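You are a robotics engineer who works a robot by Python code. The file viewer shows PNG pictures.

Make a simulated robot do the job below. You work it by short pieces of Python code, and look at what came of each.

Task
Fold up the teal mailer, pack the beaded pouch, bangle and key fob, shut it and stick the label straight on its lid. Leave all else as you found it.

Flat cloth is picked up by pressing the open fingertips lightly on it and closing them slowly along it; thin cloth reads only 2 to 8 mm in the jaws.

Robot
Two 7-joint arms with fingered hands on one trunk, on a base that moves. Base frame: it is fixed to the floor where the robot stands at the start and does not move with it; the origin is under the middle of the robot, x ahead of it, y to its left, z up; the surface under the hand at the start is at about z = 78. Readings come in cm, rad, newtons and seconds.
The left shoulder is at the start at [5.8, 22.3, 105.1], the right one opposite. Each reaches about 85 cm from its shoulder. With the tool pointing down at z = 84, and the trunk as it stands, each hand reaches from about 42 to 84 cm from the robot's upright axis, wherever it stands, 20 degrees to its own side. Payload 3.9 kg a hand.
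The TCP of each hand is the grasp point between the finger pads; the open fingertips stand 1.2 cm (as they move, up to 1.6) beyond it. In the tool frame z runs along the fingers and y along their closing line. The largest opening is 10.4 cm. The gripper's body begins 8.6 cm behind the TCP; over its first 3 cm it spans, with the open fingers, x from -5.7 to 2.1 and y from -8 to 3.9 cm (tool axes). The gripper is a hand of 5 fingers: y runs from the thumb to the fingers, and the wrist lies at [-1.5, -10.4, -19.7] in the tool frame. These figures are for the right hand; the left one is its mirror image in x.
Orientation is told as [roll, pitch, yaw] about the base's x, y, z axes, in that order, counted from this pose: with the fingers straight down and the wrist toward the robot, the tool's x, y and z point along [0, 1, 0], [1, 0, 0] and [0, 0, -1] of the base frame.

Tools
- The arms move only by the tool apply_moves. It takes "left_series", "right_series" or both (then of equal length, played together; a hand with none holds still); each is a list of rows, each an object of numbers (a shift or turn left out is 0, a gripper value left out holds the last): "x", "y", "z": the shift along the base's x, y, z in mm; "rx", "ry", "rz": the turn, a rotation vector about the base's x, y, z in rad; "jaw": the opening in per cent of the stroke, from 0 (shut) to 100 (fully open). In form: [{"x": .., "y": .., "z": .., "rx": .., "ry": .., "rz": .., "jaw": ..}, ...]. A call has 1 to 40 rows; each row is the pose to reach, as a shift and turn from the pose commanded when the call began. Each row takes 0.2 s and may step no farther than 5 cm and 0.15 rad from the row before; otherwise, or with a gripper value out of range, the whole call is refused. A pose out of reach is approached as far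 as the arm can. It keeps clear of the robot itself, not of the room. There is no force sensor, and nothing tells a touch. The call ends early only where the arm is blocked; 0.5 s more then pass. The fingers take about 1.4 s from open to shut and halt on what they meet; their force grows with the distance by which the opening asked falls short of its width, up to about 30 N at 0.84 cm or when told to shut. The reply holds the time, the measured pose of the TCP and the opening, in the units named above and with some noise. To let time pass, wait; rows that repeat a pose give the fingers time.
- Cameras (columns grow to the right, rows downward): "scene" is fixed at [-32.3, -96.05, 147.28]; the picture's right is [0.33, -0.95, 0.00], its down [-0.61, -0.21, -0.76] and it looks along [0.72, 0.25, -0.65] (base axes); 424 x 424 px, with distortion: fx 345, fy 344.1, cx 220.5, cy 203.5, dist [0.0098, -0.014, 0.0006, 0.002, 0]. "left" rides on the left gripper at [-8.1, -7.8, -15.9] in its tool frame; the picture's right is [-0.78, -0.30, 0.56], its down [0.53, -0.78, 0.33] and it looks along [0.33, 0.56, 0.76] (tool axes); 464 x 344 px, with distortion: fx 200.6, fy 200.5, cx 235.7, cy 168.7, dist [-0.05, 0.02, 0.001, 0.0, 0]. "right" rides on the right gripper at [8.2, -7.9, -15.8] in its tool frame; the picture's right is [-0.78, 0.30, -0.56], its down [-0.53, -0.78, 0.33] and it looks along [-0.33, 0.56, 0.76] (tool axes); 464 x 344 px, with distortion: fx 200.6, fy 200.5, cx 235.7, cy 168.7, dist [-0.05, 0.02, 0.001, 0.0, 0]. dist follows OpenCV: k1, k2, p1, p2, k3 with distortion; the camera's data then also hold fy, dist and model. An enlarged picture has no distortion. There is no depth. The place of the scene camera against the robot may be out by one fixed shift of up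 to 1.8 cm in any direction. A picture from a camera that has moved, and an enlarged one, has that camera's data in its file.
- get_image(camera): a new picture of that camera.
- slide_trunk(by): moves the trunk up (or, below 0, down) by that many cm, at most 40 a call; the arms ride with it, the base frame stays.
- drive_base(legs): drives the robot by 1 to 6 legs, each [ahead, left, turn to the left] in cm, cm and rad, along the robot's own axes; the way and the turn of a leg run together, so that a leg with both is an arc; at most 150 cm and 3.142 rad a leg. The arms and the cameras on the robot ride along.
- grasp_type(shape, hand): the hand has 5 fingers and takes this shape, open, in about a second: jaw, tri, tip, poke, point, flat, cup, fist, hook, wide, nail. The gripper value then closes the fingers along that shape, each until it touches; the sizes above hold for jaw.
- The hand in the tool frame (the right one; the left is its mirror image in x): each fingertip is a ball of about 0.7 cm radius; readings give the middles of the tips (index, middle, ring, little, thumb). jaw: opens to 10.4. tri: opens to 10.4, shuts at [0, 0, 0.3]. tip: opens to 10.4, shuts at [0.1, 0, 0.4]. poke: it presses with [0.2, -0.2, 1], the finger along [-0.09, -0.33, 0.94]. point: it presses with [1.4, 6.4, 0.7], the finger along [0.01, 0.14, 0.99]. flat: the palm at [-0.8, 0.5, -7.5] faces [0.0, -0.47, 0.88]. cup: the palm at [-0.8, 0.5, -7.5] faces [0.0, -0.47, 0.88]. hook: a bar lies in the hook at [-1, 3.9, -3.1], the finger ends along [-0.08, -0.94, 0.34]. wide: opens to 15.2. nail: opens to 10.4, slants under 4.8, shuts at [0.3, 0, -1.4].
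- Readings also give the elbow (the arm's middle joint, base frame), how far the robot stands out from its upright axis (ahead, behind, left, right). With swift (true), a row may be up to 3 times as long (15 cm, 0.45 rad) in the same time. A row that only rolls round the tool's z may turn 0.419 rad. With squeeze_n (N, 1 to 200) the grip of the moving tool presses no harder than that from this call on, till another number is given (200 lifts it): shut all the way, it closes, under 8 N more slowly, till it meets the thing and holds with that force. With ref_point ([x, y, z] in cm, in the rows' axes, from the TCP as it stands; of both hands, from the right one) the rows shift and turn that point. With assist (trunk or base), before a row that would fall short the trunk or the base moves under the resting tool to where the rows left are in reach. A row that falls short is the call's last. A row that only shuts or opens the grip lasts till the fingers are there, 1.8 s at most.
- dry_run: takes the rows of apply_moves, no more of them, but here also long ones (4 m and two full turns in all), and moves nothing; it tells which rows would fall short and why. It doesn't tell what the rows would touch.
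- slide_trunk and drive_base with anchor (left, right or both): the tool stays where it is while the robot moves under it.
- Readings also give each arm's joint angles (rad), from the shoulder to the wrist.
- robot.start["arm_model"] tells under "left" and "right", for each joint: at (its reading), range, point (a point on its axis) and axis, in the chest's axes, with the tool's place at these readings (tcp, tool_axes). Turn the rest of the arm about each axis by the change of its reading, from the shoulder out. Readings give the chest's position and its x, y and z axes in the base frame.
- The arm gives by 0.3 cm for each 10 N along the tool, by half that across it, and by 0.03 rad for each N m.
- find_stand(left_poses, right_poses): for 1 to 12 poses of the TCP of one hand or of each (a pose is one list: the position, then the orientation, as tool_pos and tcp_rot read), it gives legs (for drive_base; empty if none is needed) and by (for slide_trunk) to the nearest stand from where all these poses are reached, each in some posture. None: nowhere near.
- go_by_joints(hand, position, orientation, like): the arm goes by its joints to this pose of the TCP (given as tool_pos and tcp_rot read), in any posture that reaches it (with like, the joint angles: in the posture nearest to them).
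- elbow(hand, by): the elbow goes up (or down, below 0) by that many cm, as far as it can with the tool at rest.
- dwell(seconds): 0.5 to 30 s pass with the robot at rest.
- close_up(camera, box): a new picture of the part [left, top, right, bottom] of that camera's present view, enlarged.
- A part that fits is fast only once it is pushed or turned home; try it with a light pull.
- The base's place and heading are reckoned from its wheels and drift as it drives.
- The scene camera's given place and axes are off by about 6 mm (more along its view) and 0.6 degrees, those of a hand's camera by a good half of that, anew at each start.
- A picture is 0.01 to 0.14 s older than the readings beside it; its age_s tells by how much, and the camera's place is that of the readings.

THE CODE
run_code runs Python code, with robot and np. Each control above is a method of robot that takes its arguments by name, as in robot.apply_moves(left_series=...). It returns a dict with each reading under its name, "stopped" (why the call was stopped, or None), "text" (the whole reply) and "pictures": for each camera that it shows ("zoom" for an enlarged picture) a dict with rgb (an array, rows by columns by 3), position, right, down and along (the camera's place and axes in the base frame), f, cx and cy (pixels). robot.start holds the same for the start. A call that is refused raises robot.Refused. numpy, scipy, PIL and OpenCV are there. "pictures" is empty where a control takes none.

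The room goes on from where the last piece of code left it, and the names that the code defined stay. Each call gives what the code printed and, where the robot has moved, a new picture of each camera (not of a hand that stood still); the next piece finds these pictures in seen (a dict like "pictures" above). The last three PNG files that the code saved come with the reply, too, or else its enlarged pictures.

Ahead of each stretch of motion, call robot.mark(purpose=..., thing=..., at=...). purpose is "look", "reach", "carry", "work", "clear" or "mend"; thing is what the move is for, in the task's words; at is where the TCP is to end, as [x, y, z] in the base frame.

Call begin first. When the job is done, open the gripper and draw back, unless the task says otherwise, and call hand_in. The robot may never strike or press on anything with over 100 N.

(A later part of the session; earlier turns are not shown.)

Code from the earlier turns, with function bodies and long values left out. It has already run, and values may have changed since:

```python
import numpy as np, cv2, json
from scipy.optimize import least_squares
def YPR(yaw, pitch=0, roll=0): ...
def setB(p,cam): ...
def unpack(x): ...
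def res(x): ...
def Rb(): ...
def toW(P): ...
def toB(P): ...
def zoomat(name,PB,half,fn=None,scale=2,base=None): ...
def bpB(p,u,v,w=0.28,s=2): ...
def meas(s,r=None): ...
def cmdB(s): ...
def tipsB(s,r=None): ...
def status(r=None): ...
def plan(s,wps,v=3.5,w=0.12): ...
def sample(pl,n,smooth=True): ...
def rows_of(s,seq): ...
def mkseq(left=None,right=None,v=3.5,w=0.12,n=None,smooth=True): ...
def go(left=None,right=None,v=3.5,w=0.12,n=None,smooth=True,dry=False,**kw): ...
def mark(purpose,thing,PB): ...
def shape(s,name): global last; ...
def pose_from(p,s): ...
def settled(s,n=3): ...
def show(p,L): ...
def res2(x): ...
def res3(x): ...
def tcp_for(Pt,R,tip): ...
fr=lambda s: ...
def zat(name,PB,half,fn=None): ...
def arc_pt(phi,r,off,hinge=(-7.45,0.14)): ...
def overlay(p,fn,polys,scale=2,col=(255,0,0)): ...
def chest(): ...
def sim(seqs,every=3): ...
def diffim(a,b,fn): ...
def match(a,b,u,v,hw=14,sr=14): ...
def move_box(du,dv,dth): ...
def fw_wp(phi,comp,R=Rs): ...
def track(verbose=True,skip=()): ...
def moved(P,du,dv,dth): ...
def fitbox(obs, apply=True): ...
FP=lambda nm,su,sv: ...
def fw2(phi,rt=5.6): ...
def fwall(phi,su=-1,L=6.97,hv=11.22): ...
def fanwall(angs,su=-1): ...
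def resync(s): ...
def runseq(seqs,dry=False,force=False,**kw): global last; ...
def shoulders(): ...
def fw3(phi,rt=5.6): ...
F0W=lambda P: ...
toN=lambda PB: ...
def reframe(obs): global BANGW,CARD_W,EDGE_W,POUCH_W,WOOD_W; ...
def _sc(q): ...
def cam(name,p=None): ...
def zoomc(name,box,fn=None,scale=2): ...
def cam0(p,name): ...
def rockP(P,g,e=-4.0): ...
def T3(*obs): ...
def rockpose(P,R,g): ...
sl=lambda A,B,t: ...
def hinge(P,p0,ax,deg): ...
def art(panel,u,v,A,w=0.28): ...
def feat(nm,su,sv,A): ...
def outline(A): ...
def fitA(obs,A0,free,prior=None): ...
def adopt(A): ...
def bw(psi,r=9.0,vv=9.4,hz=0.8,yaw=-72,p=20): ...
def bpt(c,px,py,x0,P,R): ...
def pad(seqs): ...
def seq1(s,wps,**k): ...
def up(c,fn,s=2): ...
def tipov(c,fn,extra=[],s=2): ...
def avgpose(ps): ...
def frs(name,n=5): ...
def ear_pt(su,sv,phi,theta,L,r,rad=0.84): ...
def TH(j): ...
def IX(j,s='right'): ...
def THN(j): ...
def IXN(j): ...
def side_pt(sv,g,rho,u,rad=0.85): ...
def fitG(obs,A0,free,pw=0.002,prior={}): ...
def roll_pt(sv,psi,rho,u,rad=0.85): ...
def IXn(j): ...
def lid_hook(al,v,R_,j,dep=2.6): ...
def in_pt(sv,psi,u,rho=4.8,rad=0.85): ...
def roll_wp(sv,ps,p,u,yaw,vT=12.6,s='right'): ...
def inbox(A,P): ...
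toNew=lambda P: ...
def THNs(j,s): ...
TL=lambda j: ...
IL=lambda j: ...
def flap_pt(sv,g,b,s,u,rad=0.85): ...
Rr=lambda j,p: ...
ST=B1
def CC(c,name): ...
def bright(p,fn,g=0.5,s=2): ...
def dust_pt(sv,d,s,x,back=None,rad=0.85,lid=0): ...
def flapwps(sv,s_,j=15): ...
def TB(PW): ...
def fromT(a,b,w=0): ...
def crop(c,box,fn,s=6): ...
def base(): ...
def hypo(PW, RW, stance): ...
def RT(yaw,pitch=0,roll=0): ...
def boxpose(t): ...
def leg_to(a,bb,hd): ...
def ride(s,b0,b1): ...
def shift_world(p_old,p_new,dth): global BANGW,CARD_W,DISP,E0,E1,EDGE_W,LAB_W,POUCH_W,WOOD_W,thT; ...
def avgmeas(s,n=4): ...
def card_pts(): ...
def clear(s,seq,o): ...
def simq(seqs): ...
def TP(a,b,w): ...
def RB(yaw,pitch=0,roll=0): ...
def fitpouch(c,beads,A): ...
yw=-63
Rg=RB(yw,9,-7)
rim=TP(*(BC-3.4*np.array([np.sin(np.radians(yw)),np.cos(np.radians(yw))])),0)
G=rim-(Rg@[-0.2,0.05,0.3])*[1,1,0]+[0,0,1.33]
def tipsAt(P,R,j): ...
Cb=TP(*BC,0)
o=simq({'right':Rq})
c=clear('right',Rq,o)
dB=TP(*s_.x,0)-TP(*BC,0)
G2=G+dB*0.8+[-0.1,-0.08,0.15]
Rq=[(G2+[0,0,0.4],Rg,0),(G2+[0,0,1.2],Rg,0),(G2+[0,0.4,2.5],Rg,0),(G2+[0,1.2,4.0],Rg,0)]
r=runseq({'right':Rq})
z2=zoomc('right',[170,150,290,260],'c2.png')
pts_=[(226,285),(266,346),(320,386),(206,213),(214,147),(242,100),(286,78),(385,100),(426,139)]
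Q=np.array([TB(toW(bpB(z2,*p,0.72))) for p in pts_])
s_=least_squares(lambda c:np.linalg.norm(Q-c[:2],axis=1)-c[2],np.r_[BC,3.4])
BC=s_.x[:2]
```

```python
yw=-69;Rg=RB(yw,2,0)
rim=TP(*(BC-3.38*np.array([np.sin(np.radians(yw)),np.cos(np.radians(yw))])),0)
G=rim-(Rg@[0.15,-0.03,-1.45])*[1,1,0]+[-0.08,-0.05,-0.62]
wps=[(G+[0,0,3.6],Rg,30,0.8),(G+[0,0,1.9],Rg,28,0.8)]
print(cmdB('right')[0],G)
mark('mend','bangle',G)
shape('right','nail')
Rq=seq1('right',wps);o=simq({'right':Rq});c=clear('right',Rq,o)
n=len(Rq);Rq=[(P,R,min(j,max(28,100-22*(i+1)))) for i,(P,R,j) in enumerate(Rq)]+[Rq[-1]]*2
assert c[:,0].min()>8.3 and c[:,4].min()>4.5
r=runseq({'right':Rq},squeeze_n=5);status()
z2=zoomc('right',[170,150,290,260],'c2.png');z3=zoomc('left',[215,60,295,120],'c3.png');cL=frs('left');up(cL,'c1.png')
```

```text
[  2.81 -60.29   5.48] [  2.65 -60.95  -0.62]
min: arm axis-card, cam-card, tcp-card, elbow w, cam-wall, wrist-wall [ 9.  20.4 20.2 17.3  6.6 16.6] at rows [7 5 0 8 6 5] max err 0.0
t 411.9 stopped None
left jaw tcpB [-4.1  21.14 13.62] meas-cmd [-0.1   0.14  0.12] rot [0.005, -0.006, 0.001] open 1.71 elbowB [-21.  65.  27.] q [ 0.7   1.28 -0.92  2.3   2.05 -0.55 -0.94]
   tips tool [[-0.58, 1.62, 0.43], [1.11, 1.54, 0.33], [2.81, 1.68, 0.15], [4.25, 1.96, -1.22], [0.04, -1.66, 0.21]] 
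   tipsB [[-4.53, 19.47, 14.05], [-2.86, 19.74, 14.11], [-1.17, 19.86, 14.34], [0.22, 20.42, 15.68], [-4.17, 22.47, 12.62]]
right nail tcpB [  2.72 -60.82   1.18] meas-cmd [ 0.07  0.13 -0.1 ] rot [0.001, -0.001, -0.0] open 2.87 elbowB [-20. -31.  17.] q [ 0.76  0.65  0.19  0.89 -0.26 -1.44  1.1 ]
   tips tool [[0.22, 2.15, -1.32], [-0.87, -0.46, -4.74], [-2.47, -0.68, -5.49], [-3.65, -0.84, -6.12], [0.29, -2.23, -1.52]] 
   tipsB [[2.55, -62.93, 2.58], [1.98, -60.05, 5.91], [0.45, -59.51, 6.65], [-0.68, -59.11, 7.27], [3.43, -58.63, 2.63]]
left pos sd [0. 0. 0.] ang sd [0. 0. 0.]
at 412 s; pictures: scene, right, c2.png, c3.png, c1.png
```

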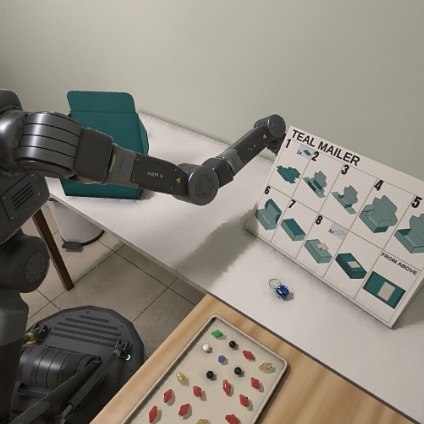

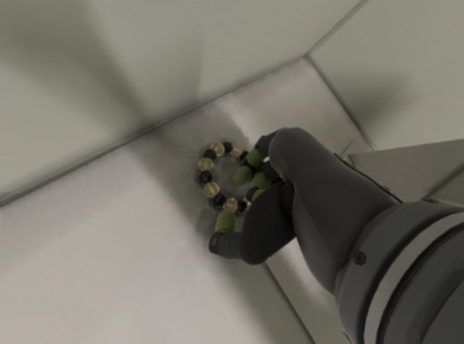

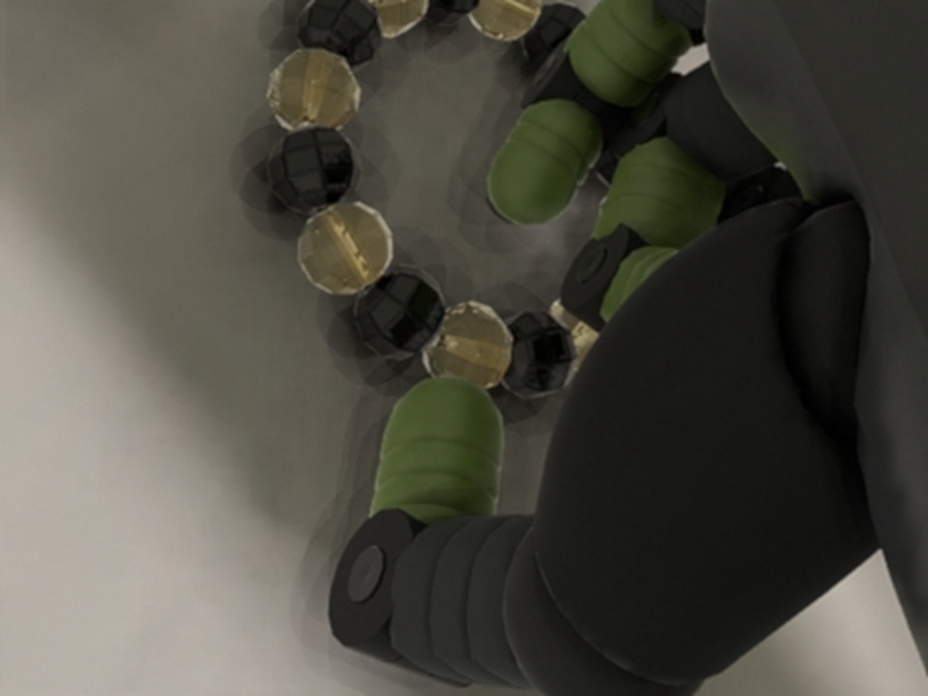

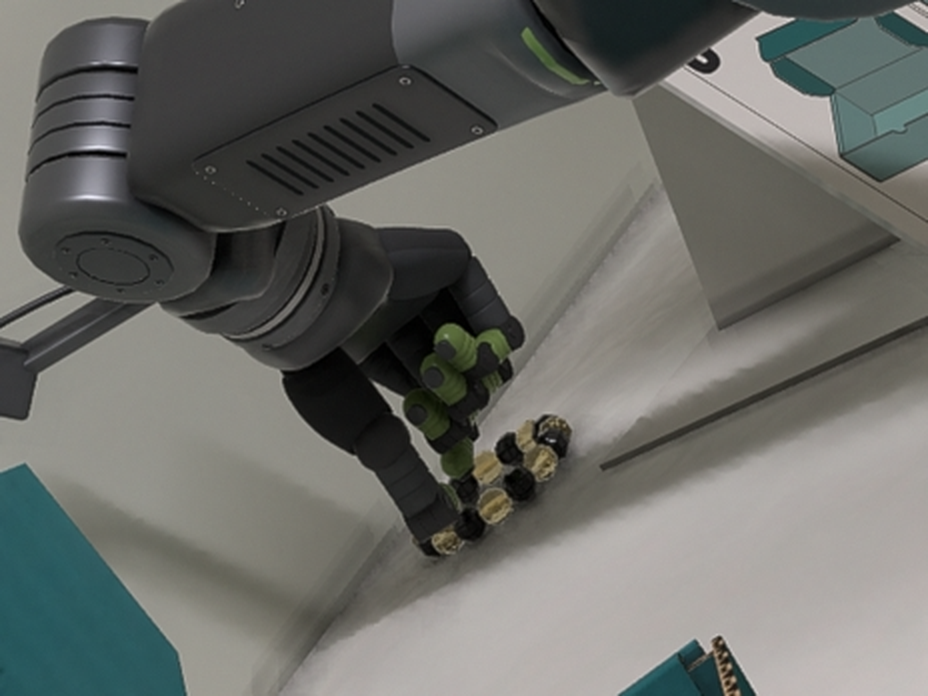

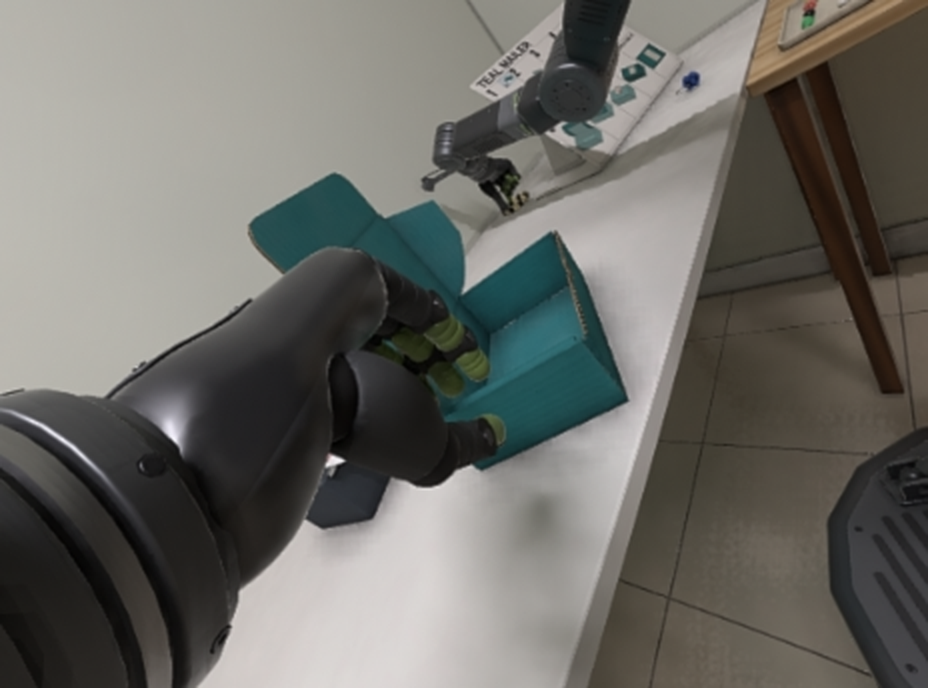

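```python
G3=G+[0,0,-0.1]
r=runseq({'right':[(G3+[0,0,1.2],Rg,28),(G3+[0,0,0.5],Rg,28),(G3,Rg,28)]});print('down',(toB(meas('right')[0])-G3).round(2),tipsB('right')[[0,4],2])
r=runseq({'right':[(G3,Rg,0),(G3,Rg,0)]},squeeze_n=6);print(r['right_opening'],r['right_fingertips'],tipsB('right')[[0,4],2])
z2=zoomc('right',[170,130,290,240],'c1.png')
if r['right_opening']>0.7:
    mark('carry','bangle',[0.5,-4,2])
    r=runseq({'right':[(G3+[0,0,0.8*i],Rg,0) for i in range(1,6)]});print(r['right_opening'],r['right_fingertips'])
z2=zoomc('right',[170,130,290,240],'c2.png');z3=zoomc('left',[215,60,295,120],'c3.png')
```

```text
down [ 0.04  0.07 -0.08] [0.6  0.65]
0.86 [[0.42, 0.98, -1.32], [-0.82, -0.37, -4.69], [-2.47, -0.68, -5.49], [-3.65, -0.84, -6.12], [0.24, -1.49, -1.45]] [0.6  0.64]
0.67 [[0.42, 0.91, -1.33], [-0.79, -0.31, -5.79], [-2.52, -0.59, -6.36], [-3.65, -0.59, -7.0], [0.28, -1.33, -1.66]]
at 415 s; pictures: scene, right, c1.png, c2.png, c3.png
```

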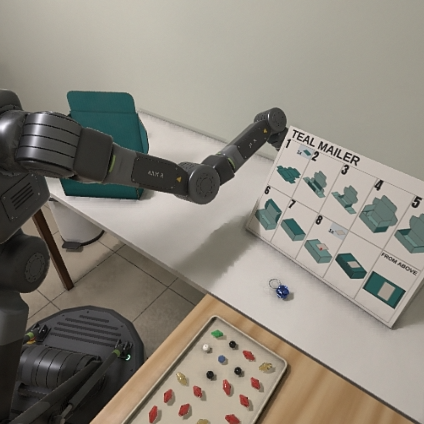

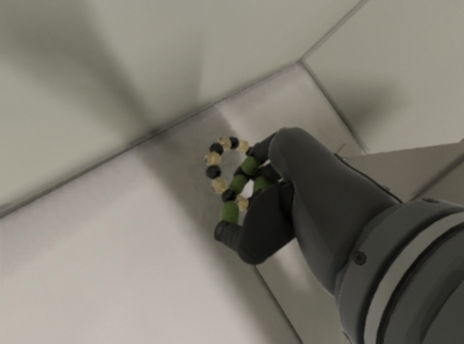

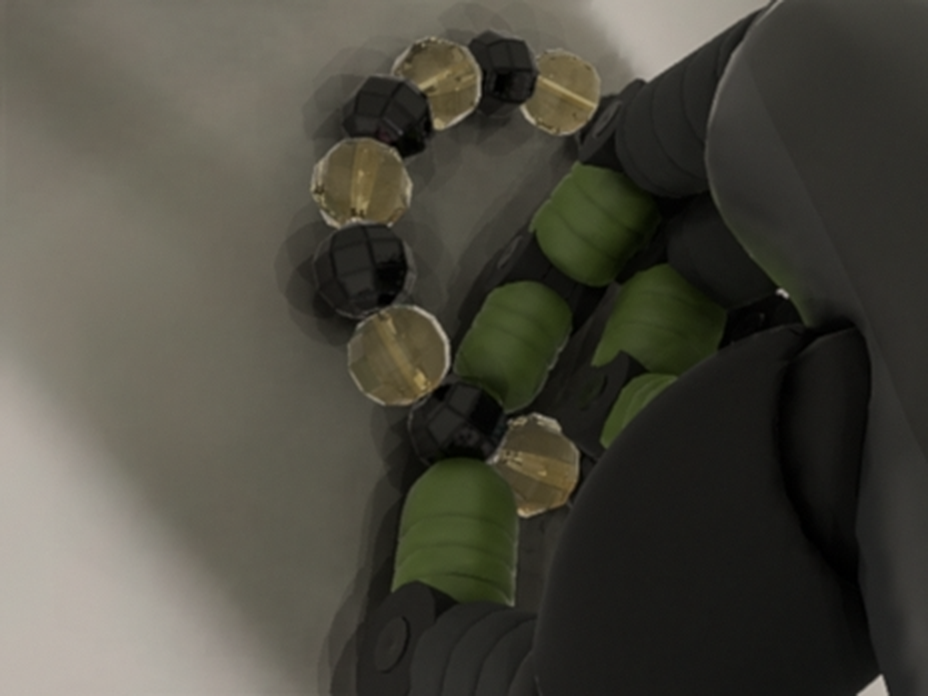

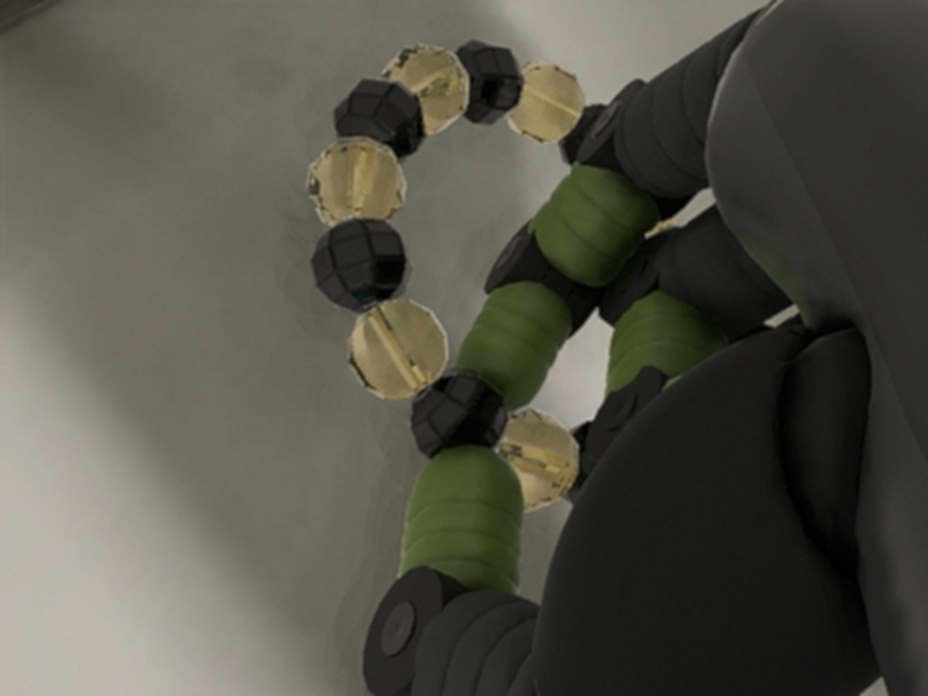

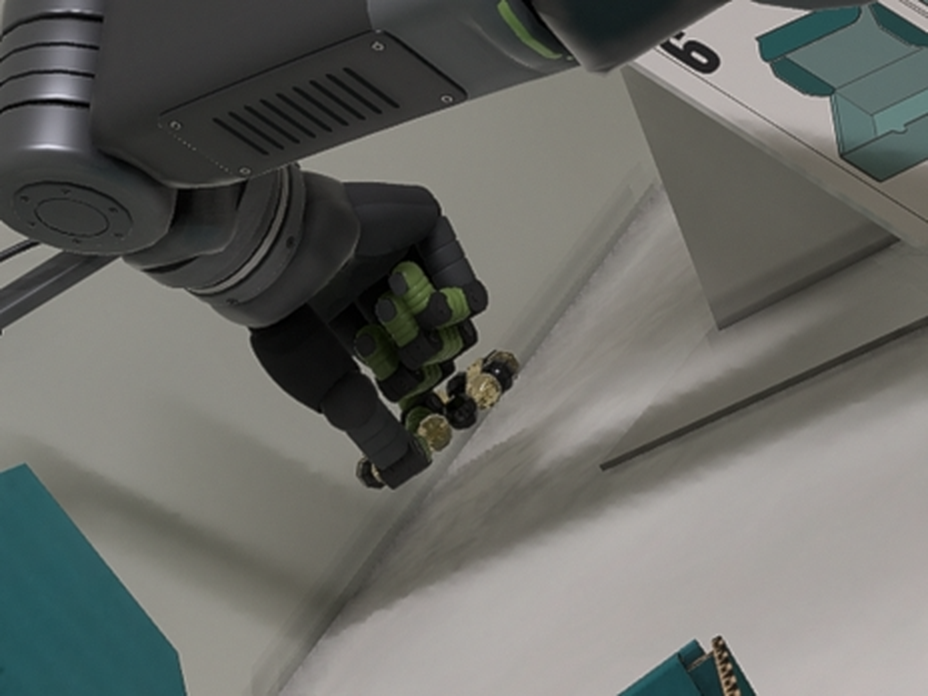

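```python
Rp=YPR(-52,2);RC=np.array([1.7,-4.7,0]);Gp=RC-(Rp@[0.35,3.2,-1.4])*[1,1,0]
wps=[(TP(-62,44,8.5),RB(-68,2),0,1.8),(np.array([-3,-34,10]),YPR(-95,2),0,2.4),(np.array([-5,-15,10]),YPR(-85,2),0,2.4),(np.array([-3.8,-5.5,9.8]),YPR(-72,2),0,1.8),(Gp+[-0.3,0,8.5],Rp,0,1.3)]
Rq=seq1('right',wps);o=simq({'right':Rq});c=clear('right',Rq,o)
for i in range(0,len(Rq),3):
    q,pts,e=o['right'][i];print(i,Rq[i][0].round(0),'elbow',pts[3].round(0),'wrist',pts[5].round(0),'cam',(Rq[i][0]+Rq[i][1]@[8.2,-7.9,-15.8]).round(1),q.round(1),round(e,1))
print(len(Rq),runseq({'right':Rq},dry=True))
```

```text
min: arm axis-card, cam-card, tcp-card, elbow w, cam-wall, wrist-wall [ 9.5 19.9 14.1  5.9  6.8 16.9] at rows [ 0  2 10 31  0  0] max err 1.28
0 [  3. -60.   4.] elbow [-20. -31.  17.] wrist [  3. -49.  23.] cam [ 12.4 -53.5  19.4] [ 0.8  0.7  0.2  1.  -0.3 -1.5  1.1] 0.0
3 [  3. -56.   7.] elbow [-21. -30.  16.] wrist [  4. -45.  27.] cam [ 12.6 -49.2  22.7] [ 0.7  0.6  0.2  1.2 -0.3 -1.7  1.1] 0.0
6 [  3. -51.   9.] elbow [-21. -29.  14.] wrist [  3. -40.  28.] cam [ 12.4 -43.9  24.3] [ 0.7  0.6  0.2  1.4 -0.3 -1.9  1.1] 0.0
9 [  1. -44.  10.] elbow [-22. -25.  11.] wrist [  1. -33.  29.] cam [ 10.  -37.1  25. ] [ 0.6  0.4  0.2  1.7 -0.4 -2.   1. ] 0.0
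12 [ -2. -37.  10.] elbow [-21. -15.   8.] wrist [ -3. -26.  29.] cam [  6.9 -29.8  25.5] [ 0.5  0.1  0.4  2.  -0.8 -2.   0.7] 0.0
15 [ -4. -30.  10.] elbow [-21.  -8.   7.] wrist [ -4. -19.  29.] cam [  5.1 -22.3  25.5] [ 0.5 -0.1  0.3  2.1 -1.  -2.   0.6] 0.0
18 [ -5. -23.  10.] elbow [-23.  -2.   6.] wrist [ -6. -12.  29.] cam [  3.6 -14.5  25.5] [ 0.4 -0.3  0.1  2.2 -1.1 -2.   0.6] 0.0
21 [ -5. -16.  10.] elbow [-26.   2.   7.] wrist [-7. -5. 29.] cam [ 2.6 -7.1 25.5] [ 0.3 -0.4 -0.1  2.3 -1.2 -2.   0.6] 0.0
24 [ -5. -10.  10.] elbow [-29.   3.   6.] wrist [-9.  0. 28.] cam [ 1.8 -0.4 25.5] [ 0.2 -0.4 -0.3  2.3 -1.2 -2.   0.7] 1.0
27 [-4. -5. 10.] elbow [-31.   4.   6.] wrist [-10.   4.  28.] cam [ 1.4  5.1 25.3] [ 0.1 -0.4 -0.4  2.2 -1.2 -2.   0.8] 1.3
30 [-1. -3.  9.] elbow [-30.   3.   6.] wrist [-9.  6. 28.] cam [ 0.5  8.9 24.3] [ 0.2 -0.4 -0.5  2.2 -1.1 -2.   0.6] 0.0
DRY 32 every row is in reach
32 True
at 415 s; pictures: scene
```

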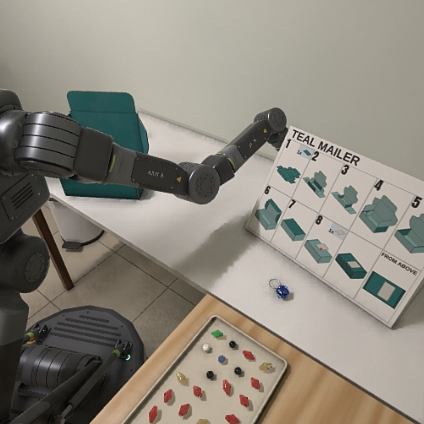

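```python
Rp=YPR(35,2);RC=np.array([2.0,-3.0,0]);Gp=RC-(Rp@[0.35,3.2,-1.4])*[1,1,0];print(Gp)
wps=[(TP(-62,44,7.5),RB(-62,4),0,1.8),(np.array([-0.5,-38,9.3]),YPR(-35,8),0,2.4),(np.array([-5,-24,9.6]),YPR(22,8),0,2.4),(np.array([-7,-14,9.6]),YPR(55,8),0,2.2),(np.array([-4,-7.3,9.5]),YPR(47,5),0,1.6),(Gp+[-0.4,0,8.6],YPR(38,3),0,1.3)]
Rq=seq1('right',wps,w=0.13);o=simq({'right':Rq});c=clear('right',Rq,o)
for i in range(0,len(Rq),3):
    q,pts,e=o['right'][i];print(i,Rq[i][0].round(0),'elbow',pts[3].round(0),TB(toW(pts[3])).round(0),'wrist',pts[5].round(0),'ring',(Rq[i][0]+Rq[i][1]@[.35,3.2,-1.4]).round(1),q.round(1),round(e,1))
print(len(Rq),runseq({'right':Rq},dry=True))
```

```text
[-0.38 -5.09  0.  ]
min: arm axis-card, cam-card, tcp-card, elbow w, cam-wall, wrist-wall [ 9.5 20.  15.   9.5  7.  17.1] at rows [ 0  2 10 13  0  0] max err 0.0
0 [  3. -60.   4.] elbow [-21. -31.  17.] [-56.  13.] wrist [  3. -49.  23.] ring [  2.6 -63.4   5.3] [ 0.8  0.7  0.2  1.  -0.3 -1.5  1.1] 0.0
3 [  3. -56.   6.] elbow [-22. -30.  15.] [-56.  11.] wrist [  3. -44.  26.] ring [  3.1 -58.7   8. ] [ 0.7  0.6  0.2  1.3 -0.2 -1.7  1. ] 0.0
6 [  3. -51.   8.] elbow [-24. -29.  13.] [-57.   8.] wrist [  1. -39.  27.] ring [  3.6 -53.7   9.5] [ 0.5  0.6  0.2  1.5 -0.2 -1.7  0.9] 0.0
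9 [  2. -45.   9.] elbow [-30. -29.  10.] [-59.   4.] wrist [ -5. -35.  27.] ring [  3.4 -47.9  10.4] [ 0.3  0.6  0.3  1.8  0.  -1.7  0.7] 0.0
12 [  0. -40.   9.] elbow [-35. -29.  10.] [-62.  -1.] wrist [-11. -32.  27.] ring [  2.5 -41.6  11. ] [ 0.1  0.6  0.4  2.1  0.3 -1.6  0.5] 0.0
15 [ -2. -35.   9.] elbow [-39. -29.  10.] [-64.  -4.] wrist [-14. -31.  27.] ring [  1.3 -35.2  11.3] [-0.   0.6  0.5  2.2  0.6 -1.5  0.3] 0.0
18 [ -3. -29.  10.] elbow [-42. -30.  11.] [-66.  -6.] wrist [-16. -31.  28.] ring [ -0.4 -28.9  11.4] [-0.1  0.7  0.5  2.3  0.9 -1.4 -0. ] 0.0
21 [ -5. -24.  10.] elbow [-42. -31.  12.] [-67.  -6.] wrist [-17. -30.  28.] ring [ -2.5 -22.3  11.4] [-0.2  0.7  0.5  2.3  1.2 -1.4 -0.3] 0.0
24 [ -7. -17.  10.] elbow [-41. -32.  12.] [-67.  -4.] wrist [-15. -27.  28.] ring [ -4.7 -14.9  11.4] [-0.1  0.8  0.4  2.3  1.3 -1.4 -0.4] 0.0
27 [ -7. -12.  10.] elbow [-37. -32.  12.] [-66.  -1.] wrist [-13. -23.  28.] ring [-5.1 -9.1 11.4] [ 0.   0.8  0.1  2.4  1.3 -1.5 -0.4] 0.0
30 [-4. -8. 10.] elbow [-33. -30.  11.] [-62.   2.] wrist [-11. -18.  28.] ring [-2.5 -5.1 11.2] [ 0.2  0.7 -0.1  2.4  1.1 -1.5 -0.2] 0.0
33 [-1. -5.  9.] elbow [-29. -28.  10.] [-58.   4.] wrist [ -9. -14.  28.] ring [ 0.8 -3.1 10.4] [ 0.3  0.6 -0.3  2.3  0.9 -1.6 -0. ] 0.0
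DRY 35 every row is in reach
35 True
at 415 s; pictures: scene
```

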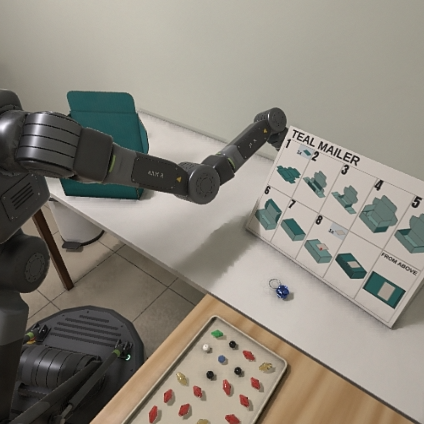

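```python
mark('carry','bangle',Gp+[0,0,-0.3])
r=runseq({'right':Rq});status()
cR=frs('right');overlay(cR,'c1.png',outline(ST));cL=frs('left');overlay(cL,'c2.png',outline(ST))
D=seq1('right',[(Gp+[0,0,3],Rp,0,1.5),(Gp+[0,0,-0.3],Rp,0,0.7)]);o=sim({'right':D},3)
```

```text
t 423.6 stopped None
left jaw tcpB [-4.03 21.14 13.74] meas-cmd [-0.03  0.14  0.24] rot [0.001, -0.007, 0.0] open 1.71 elbowB [-21.  65.  27.] q [ 0.7   1.28 -0.92  2.3   2.05 -0.55 -0.93]
   tips tool [[-0.58, 1.62, 0.43], [1.11, 1.54, 0.33], [2.81, 1.68, 0.15], [4.25, 1.96, -1.22], [0.04, -1.66, 0.21]] 
   tipsB [[-4.47, 19.48, 14.18], [-2.8, 19.75, 14.24], [-1.11, 19.86, 14.47], [0.28, 20.43, 15.81], [-4.1, 22.47, 12.73]]
right nail tcpB [-0.87 -5.08  8.59] meas-cmd [-0.09  0.01 -0.01] rot [-0.002, 0.0, 0.003] open 0.64 elbowB [-28. -28.  10.] q [ 0.36  0.59 -0.3   2.32  0.85 -1.55  0.02]
   tips tool [[0.42, 0.91, -1.33], [-0.79, -0.31, -5.79], [-2.55, -0.37, -6.62], [-3.65, -0.55, -7.05], [0.23, -1.26, -1.44]] 
   tipsB [[-0.47, -4.23, 9.97], [-0.86, -6.07, 14.36], [0.15, -7.52, 15.19], [0.67, -8.51, 15.61], [-2.06, -5.72, 9.97]]
right pos sd [0. 0. 0.] ang sd [0. 0. 0.]
left pos sd [0. 0. 0.] ang sd [0. 0. 0.]
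right 0 tcp [-0.7 -5.1  7.7] elbow [-29. -28.  10.] wrist [ -9. -13.  27.] q [ 0.3  0.6 -0.3  2.3  0.8 -1.5  0. ] err 0.0
right 3 tcp [-0.4 -5.1  3.5] elbow [-32. -27.   9.] wrist [ -9. -13.  23.] q [ 0.2  0.6 -0.3  2.2  0.7 -1.4 -0. ] err 0.0
right 6 tcp [-0.4 -5.1  0.9] elbow [-33. -26.   8.] wrist [ -9. -13.  20.] q [ 0.2  0.6 -0.4  2.2  0.7 -1.3 -0. ] err 0.0
right 9 tcp [-0.4 -5.1 -0.3] elbow [-33. -26.   8.] wrist [ -9. -13.  19.] q [ 0.2  0.6 -0.4  2.2  0.7 -1.3 -0.1] err 0.0
at 424 s; pictures: scene, right, c1.png, c2.png
```

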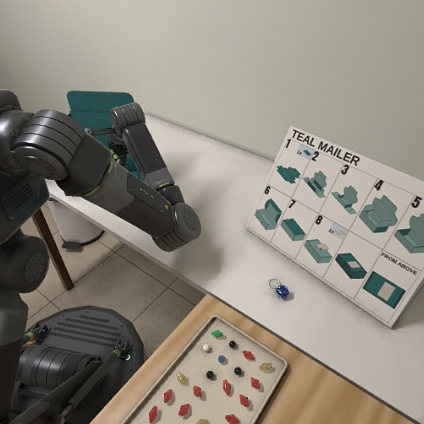

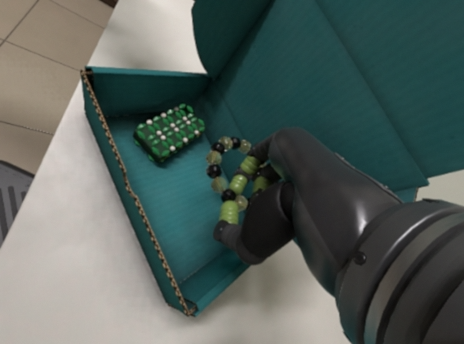

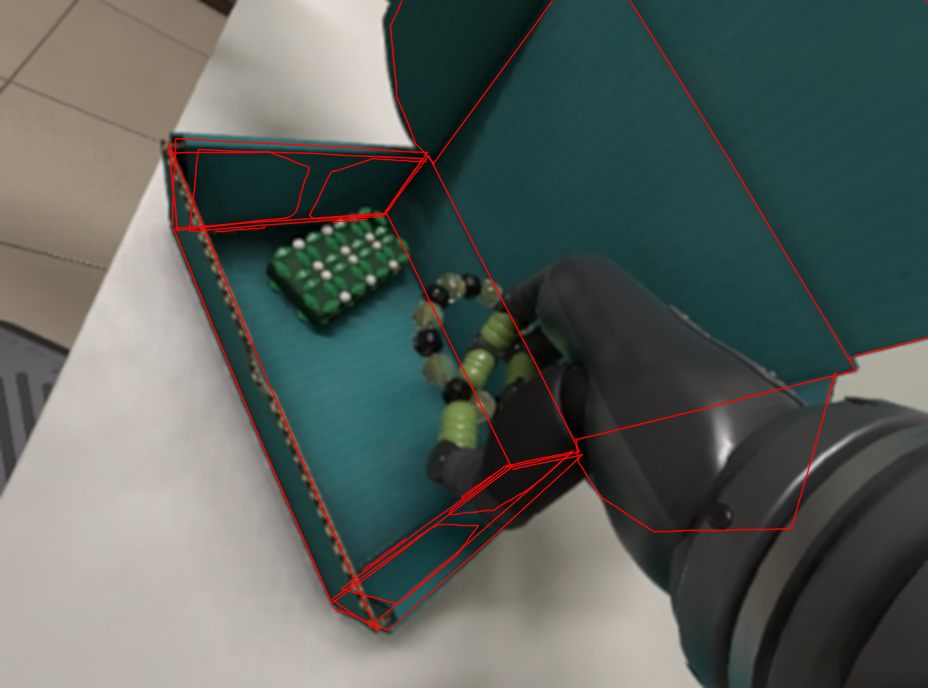

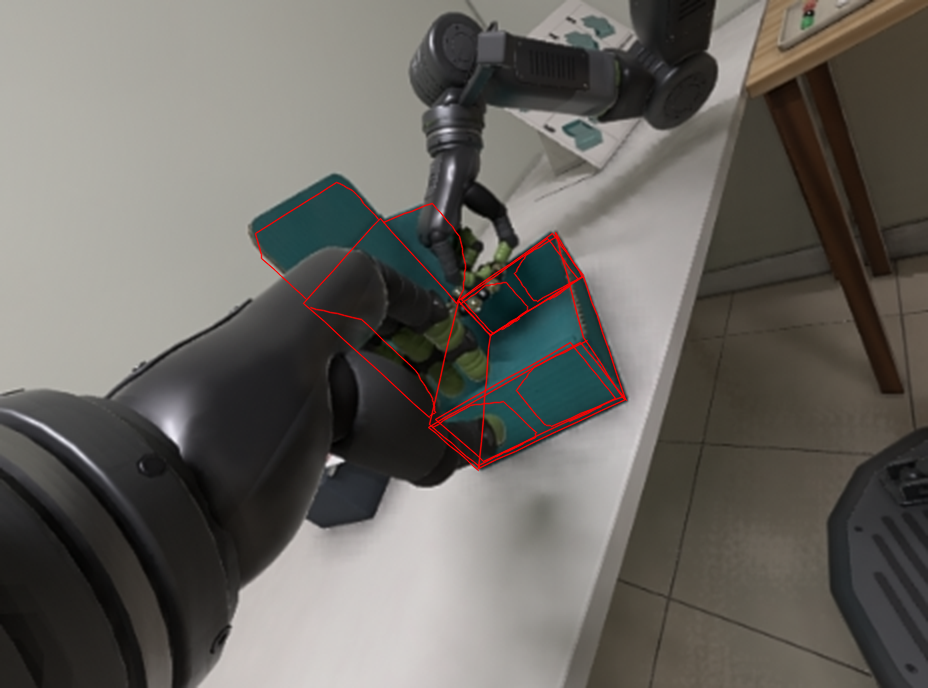

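```python
r=robot.elbow(hand='right',by=7);last=r
Gp2=Gp+[0,0.9,0]
D=seq1('right',[(Gp2+[0,0,3],Rp,0,1.6),(Gp2+[0,0,-0.3],Rp,0,0.7)]);o=simq({'right':D});print(o['right'][-1][1][3])
r=runseq({'right':list(D)+[(D[-1][0],Rp,27),(D[-1][0],Rp,27)]});print(r['right_opening'],tipsB('right')[[0,4]])
U=[(Gp2+[0,0,z],Rp,27) for z in(0.4,1.6,3.5,6,8.5)]
mark('clear','bangle',U[-1][0])
r=runseq({'right':U},squeeze_n=200);status()
cR=frs('right');overlay(cR,'c1.png',outline(ST))
```

```text
[-30.52 -31.97  13.32]
3.02 [[ 1.04 -2.89  1.08]
 [-2.6  -5.43  0.97]]
t 429.5 stopped None
left jaw tcpB [-4.01 21.14 13.73] meas-cmd [-0.01  0.14  0.23] rot [0.001, -0.007, 0.0] open 1.71 elbowB [-21.  65.  27.] q [ 0.7   1.28 -0.92  2.3   2.05 -0.55 -0.93]
   tips tool [[-0.58, 1.62, 0.43], [1.11, 1.54, 0.33], [2.81, 1.68, 0.15], [4.25, 1.96, -1.22], [0.04, -1.66, 0.21]] 
   tipsB [[-4.45, 19.47, 14.17], [-2.78, 19.74, 14.23], [-1.09, 19.86, 14.46], [0.3, 20.42, 15.8], [-4.08, 22.47, 12.72]]
right nail tcpB [-0.41 -4.08  8.48] meas-cmd [-0.03  0.11 -0.02] rot [0.0, -0.004, -0.0] open 2.9 elbowB [-27. -33.  15.] q [ 0.54  0.79 -0.59  2.32  0.85 -1.38  0.29]
   tips tool [[0.22, 2.09, -1.37], [-0.76, -0.39, -4.76], [-2.53, -0.71, -5.55], [-3.59, -0.78, -6.21], [0.15, -2.21, -1.47]] 
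   tipsB [[1.13, -2.73, 9.93], [-0.44, -5.03, 13.23], [0.29, -6.67, 14.01], [0.81, -7.6, 14.67], [-2.35, -5.26, 9.87]]
right pos sd [0. 0. 0.] ang sd [0. 0. 0.]
at 430 s; pictures: scene, right, c1.png
```

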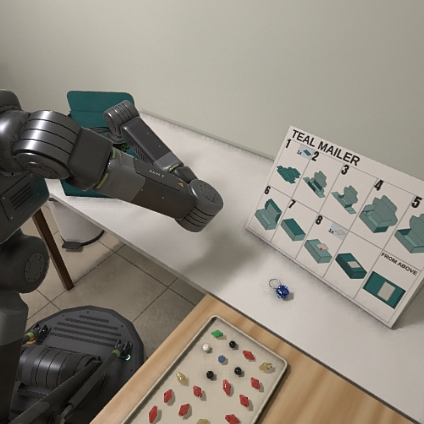

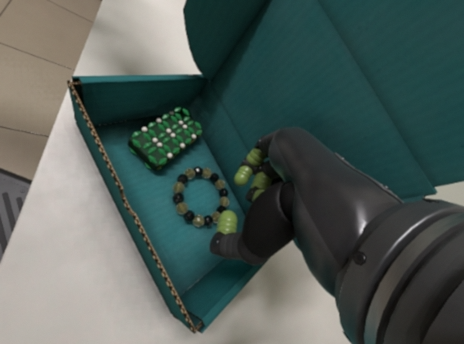

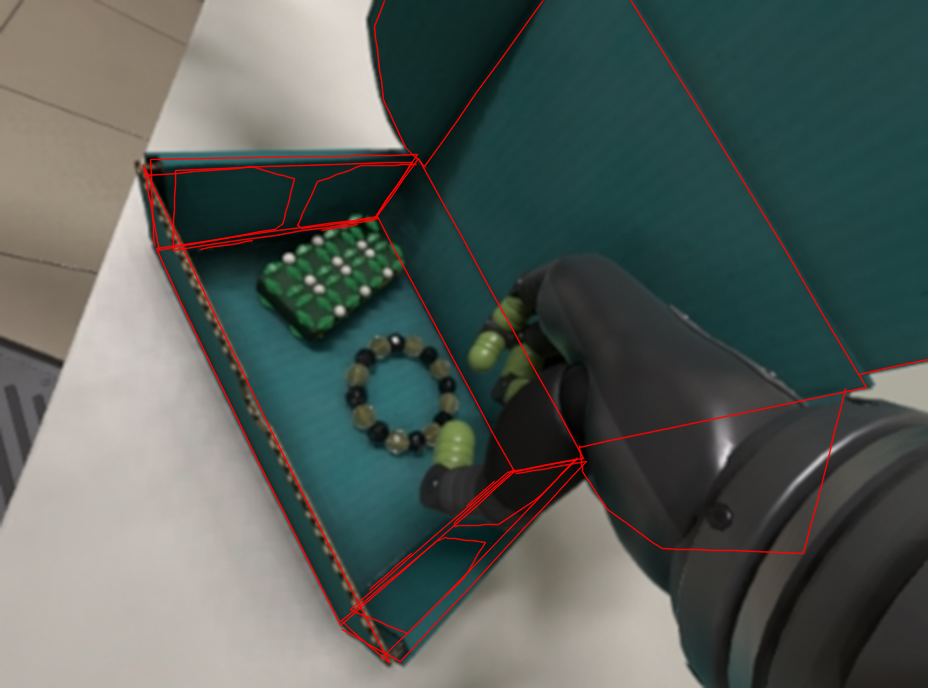

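```python
zk=zoomc('scene',[255,265,305,315],'c3.png')
FB=bpB(zk,468,450,1.57);KR=bpB(zk,340,315,1.0);print('fob',FB,TB(toW(FB)),'ring dir',np.degrees(np.arctan2(*(KR-FB)[[1,0]])))
Rf=YPR(-52,3)
wps=[(np.array([-4,-7.3,9.3]),YPR(47,5),27,1.6),(np.array([-7,-15,9.6]),YPR(55,8),30,2.4),(np.array([-11,-30,10.5]),YPR(20,10),35,3.2),(np.array([-24,-46,10.5]),YPR(-25,8),40,3.2),(FB*[1,1,0]+[0.5,0.8,8.5],Rf,44,2.2)]
Rq=seq1('right',wps,w=0.13);o=simq({'right':Rq});c=clear('right',Rq,o)
for i in list(range(0,len(Rq),3))+[len(Rq)-1]:
    q,pts,e=o['right'][i];print(i,Rq[i][0].round(0),'elbow',pts[3].round(0),TB(toW(pts[3])).round(0),'wrist',pts[5].round(0),q.round(1),round(e,1),c[i,:3].round(0))
Rq2=seq1('right',wps+[(FB*[1,1,0]+[0,0,1.7],Rf,44,1.5)],w=0.13);o2=simq({'right':Rq2});print(o2['right'][-1][1][3],TB(toW(o2['right'][-1][1][3])))
```

```text
fob [-38.45 -52.88   1.57] [-84.19   8.85] ring dir 31.2390646564019
min: arm axis-card, cam-card, tcp-card, elbow w, cam-wall, wrist-wall [14.7 25.8  7.7 16.1 52.  42.8] at rows [14 17 15  0 12  6] max err 0.03
0 [-1. -4.  9.] elbow [-28. -33.  16.] [-62.   8.] wrist [ -9. -12.  28.] [ 0.5  0.8 -0.6  2.3  0.9 -1.3  0.3] 0.0 [21. 47. 44.]
3 [-4. -8.  9.] elbow [-33. -38.  21.] [-69.   5.] wrist [-12. -18.  28.] [ 0.3  1.1 -0.4  2.4  1.2 -1.1 -0. ] 0.0 [24. 41. 40.]
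6 [ -7. -15.  10.] elbow [-37. -41.  38.] [-74.   4.] wrist [-13. -26.  28.] [-0.1  1.7 -0.2  2.3  1.9 -0.5 -0.7] 0.0 [26. 33. 33.]
9 [ -9. -24.  10.] elbow [-43. -39.  46.] [-75.  -2.] wrist [-20. -33.  28.] [ 0.5  2.  -1.   2.3  2.4 -0.2 -1. ] 0.0 [22. 30. 24.]
12 [-12. -33.  10.] elbow [-49. -37.  47.] [-76.  -8.] wrist [-25. -37.  28.] [ 0.8  2.1 -1.4  2.2  2.6 -0.1 -1.1] 0.0 [17. 28. 14.]
15 [-19. -41.  10.] elbow [-54. -34.  48.] [-76. -14.] wrist [-32. -41.  28.] [ 0.9  2.3 -1.6  2.2  2.7 -0.1 -1.1] 0.0 [15. 26.  8.]
18 [-25. -47.  10.] elbow [-56. -31.  50.] [-75. -17.] wrist [-37. -42.  29.] [ 0.9  2.4 -1.7  2.1  2.8  0.  -1. ] 0.0 [16. 26.  9.]
21 [-31. -50.  10.] elbow [-57. -30.  51.] [-74. -19.] wrist [-42. -44.  29.] [ 0.9  2.4 -1.8  2.1  2.8  0.  -1. ] 0.0 [18. 26. 10.]
24 [-37. -52.   9.] elbow [-58. -29.  51.] [-74. -20.] wrist [-46. -44.  28.] [ 0.9  2.5 -1.9  2.   2.8  0.  -0.9] 0.0 [20. 26. 12.]
25 [-38. -52.   8.] elbow [-58. -29.  51.] [-74. -20.] wrist [-46. -44.  28.] [ 0.9  2.5 -1.9  2.   2.9  0.1 -0.9] 0.0 [20. 27. 13.]
[-58.69 -31.01  45.03] [-76.19 -19.85]
at 430 s; pictures: c3.png
```

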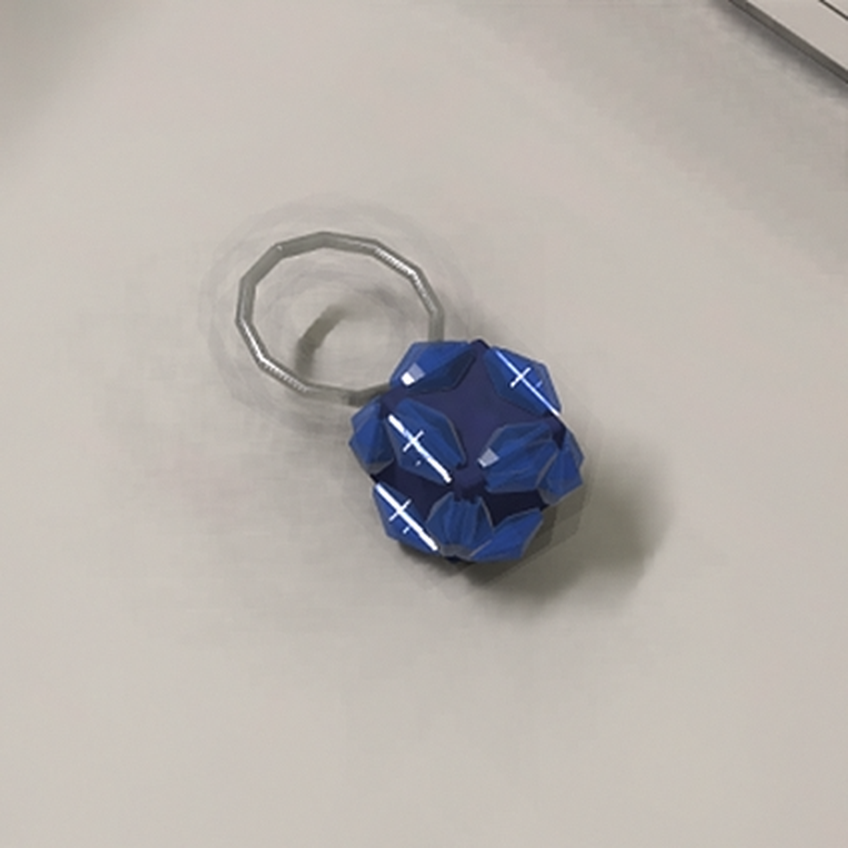

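```python
def show_path(s,seq,o,c=None,ev=3):
    for i in sorted(set(list(range(0,len(seq),ev))+[len(seq)-1])):
        q,pts,e=o[s][i];print(i,seq[i][0].round(0),'elbow',pts[3].round(0),TB(toW(pts[3])).round(0),'wrist',pts[5].round(0),q.round(1),round(e,1),'' if c is None else c[i,:3].round(0))
Rf=YPR(-42,3)
for p in(0,-8):
    wps=[(np.array([-4.5,-8.5,9.2]),YPR(40,p/2),27,1.6),(np.array([-7,-17,9.4]),YPR(35,p),30,2.4),(TP(-58,13,10),YPR(20,p),35,3.2),(TP(-74,9.5,10),YPR(-15,p/2),40,3.2),(FB*[1,1,0]+[0.5,0.8,8.0],Rf,44,2.2),(FB*[1,1,0]+[0,0,1.7],Rf,44,1.5)]
    Rq=seq1('right',wps,w=0.13);o=simq({'right':Rq});c=clear('right',Rq,o);show_path('right',Rq,o,c)
```

```text
min: arm axis-card, cam-card, tcp-card, elbow w, cam-wall, wrist-wall [16.9 24.5 10.2 15.9 53.2 45.3] at rows [28 28 28  0  7  7] max err 0.01
0 [-1. -5.  9.] elbow [-27. -33.  16.] [-62.   8.] wrist [ -9. -12.  28.] [ 0.5  0.8 -0.6  2.3  0.9 -1.4  0.3] 0.0 [21. 47. 44.]
3 [-4. -8.  9.] elbow [-31. -37.  19.] [-67.   7.] wrist [-11. -16.  29.] [ 0.4  1.  -0.5  2.4  1.1 -1.3  0.2] 0.0 [23. 44. 40.]
6 [ -6. -15.   9.] elbow [-38. -41.  28.] [-73.   3.] wrist [-14. -22.  29.] [ 0.1  1.3 -0.2  2.4  1.2 -1.   0.1] 0.0 [27. 39. 33.]
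9 [-10. -22.  10.] elbow [-38. -38.  50.] [-72.   1.] wrist [-18. -28.  29.] [ 0.1  2.  -0.6  2.4  1.4 -0.2  0.1] 0.0 [26. 34. 25.]
12 [-17. -29.  10.] elbow [-34. -32.  59.] [-64.   2.] wrist [-26. -34.  30.] [-0.1  2.4 -1.   2.3  1.2  0.4  0.3] 0.0 [21. 32. 18.]
15 [-24. -36.  10.] elbow [-36. -32.  59.] [-65.   0.] wrist [-34. -39.  30.] [-0.   2.4 -1.3  2.2  1.2  0.7  0.3] 0.0 [20. 32. 14.]
18 [-31. -43.  10.] elbow [-38. -33.  58.] [-67.  -1.] wrist [-42. -43.  30.] [ 0.   2.4 -1.6  2.1  1.3  0.8  0.4] 0.0 [21. 32. 15.]
21 [-36. -49.   9.] elbow [-39. -34.  56.] [-69.  -2.] wrist [-46. -45.  29.] [ 0.1  2.3 -1.8  2.   1.5  0.8  0.5] 0.0 [21. 30. 14.]
24 [-38. -52.   7.] elbow [-41. -36.  54.] [-71.  -2.] wrist [-48. -46.  26.] [ 0.1  2.2 -1.8  1.9  1.7  0.7  0.5] 0.0 [20. 27. 12.]
27 [-38. -53.   3.] elbow [-41. -38.  50.] [-73.  -2.] wrist [-48. -46.  22.] [ 0.2  2.1 -1.8  1.8  1.7  0.8  0.5] 0.0 [17. 25. 10.]
28 [-38. -53.   2.] elbow [-41. -38.  49.] [-73.  -1.] wrist [-48. -46.  21.] [ 0.2  2.1 -1.9  1.8  1.8  0.8  0.4] 0.0 [17. 25. 10.]
min: arm axis-card, cam-card, tcp-card, elbow w, cam-wall, wrist-wall [16.9 24.5 10.2 15.9 52.2 44.1] at rows [28 28 28  0  8  7] max err 0.01
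0 [-1. -5.  9.] elbow [-27. -33.  16.] [-61.   8.] wrist [ -9. -12.  28.] [ 0.5  0.8 -0.6  2.3  0.9 -1.4  0.3] 0.0 [20. 47. 44.]
3 [-4. -8.  9.] elbow [-30. -36.  19.] [-65.   8.] wrist [-10. -15.  30.] [ 0.5  1.  -0.5  2.4  1.1 -1.4  0.2] 0.0 [22. 45. 40.]
6 [ -6. -15.   9.] elbow [-35. -40.  25.] [-71.   5.] wrist [-12. -20.  30.] [ 0.3  1.2 -0.3  2.4  1.2 -1.3  0.1] 0.0 [25. 40. 33.]
9 [-10. -22.  10.] elbow [-38. -40.  47.] [-73.   2.] wrist [-16. -27.  31.] [ 0.1  1.9 -0.5  2.4  1.5 -0.5  0.1] 0.0 [27. 35. 25.]
12 [-17. -29.  10.] elbow [-45. -36.  52.] [-73.  -6.] wrist [-24. -33.  31.] [ 0.5  2.2 -1.1  2.3  1.9 -0.3 -0.5] 0.0 [21. 32. 18.]
15 [-24. -36.  10.] elbow [-53. -32.  51.] [-75. -15.] wrist [-32. -39.  31.] [ 0.8  2.3 -1.5  2.3  2.2 -0.4 -0.8] 0.0 [20. 31. 14.]
18 [-31. -43.  10.] elbow [-59. -29.  50.] [-74. -21.] wrist [-40. -43.  31.] [ 1.   2.5 -1.7  2.1  2.3 -0.4 -0.9] 0.0 [21. 31. 15.]
21 [-36. -49.   9.] elbow [-61. -27.  48.] [-74. -23.] wrist [-46. -45.  29.] [ 1.1  2.5 -1.8  2.   2.4 -0.3 -0.8] 0.0 [21. 30. 14.]
24 [-38. -52.   7.] elbow [-61. -28.  47.] [-74. -23.] wrist [-48. -46.  26.] [ 1.1  2.5 -2.   1.9  2.4 -0.1 -0.7] 0.0 [20. 27. 12.]
27 [-38. -53.   3.] elbow [-61. -29.  43.] [-76. -23.] wrist [-48. -46.  22.] [ 1.3  2.4 -2.1  1.8  2.4 -0.1 -0.8] 0.0 [17. 25. 10.]
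28 [-38. -53.   2.] elbow [-61. -30.  43.] [-76. -22.] wrist [-48. -46.  21.] [ 1.3  2.4 -2.1  1.8  2.4 -0.1 -0.8] 0.0 [17. 25. 10.]
at 430 s; pictures: none, as the robot has not moved
```

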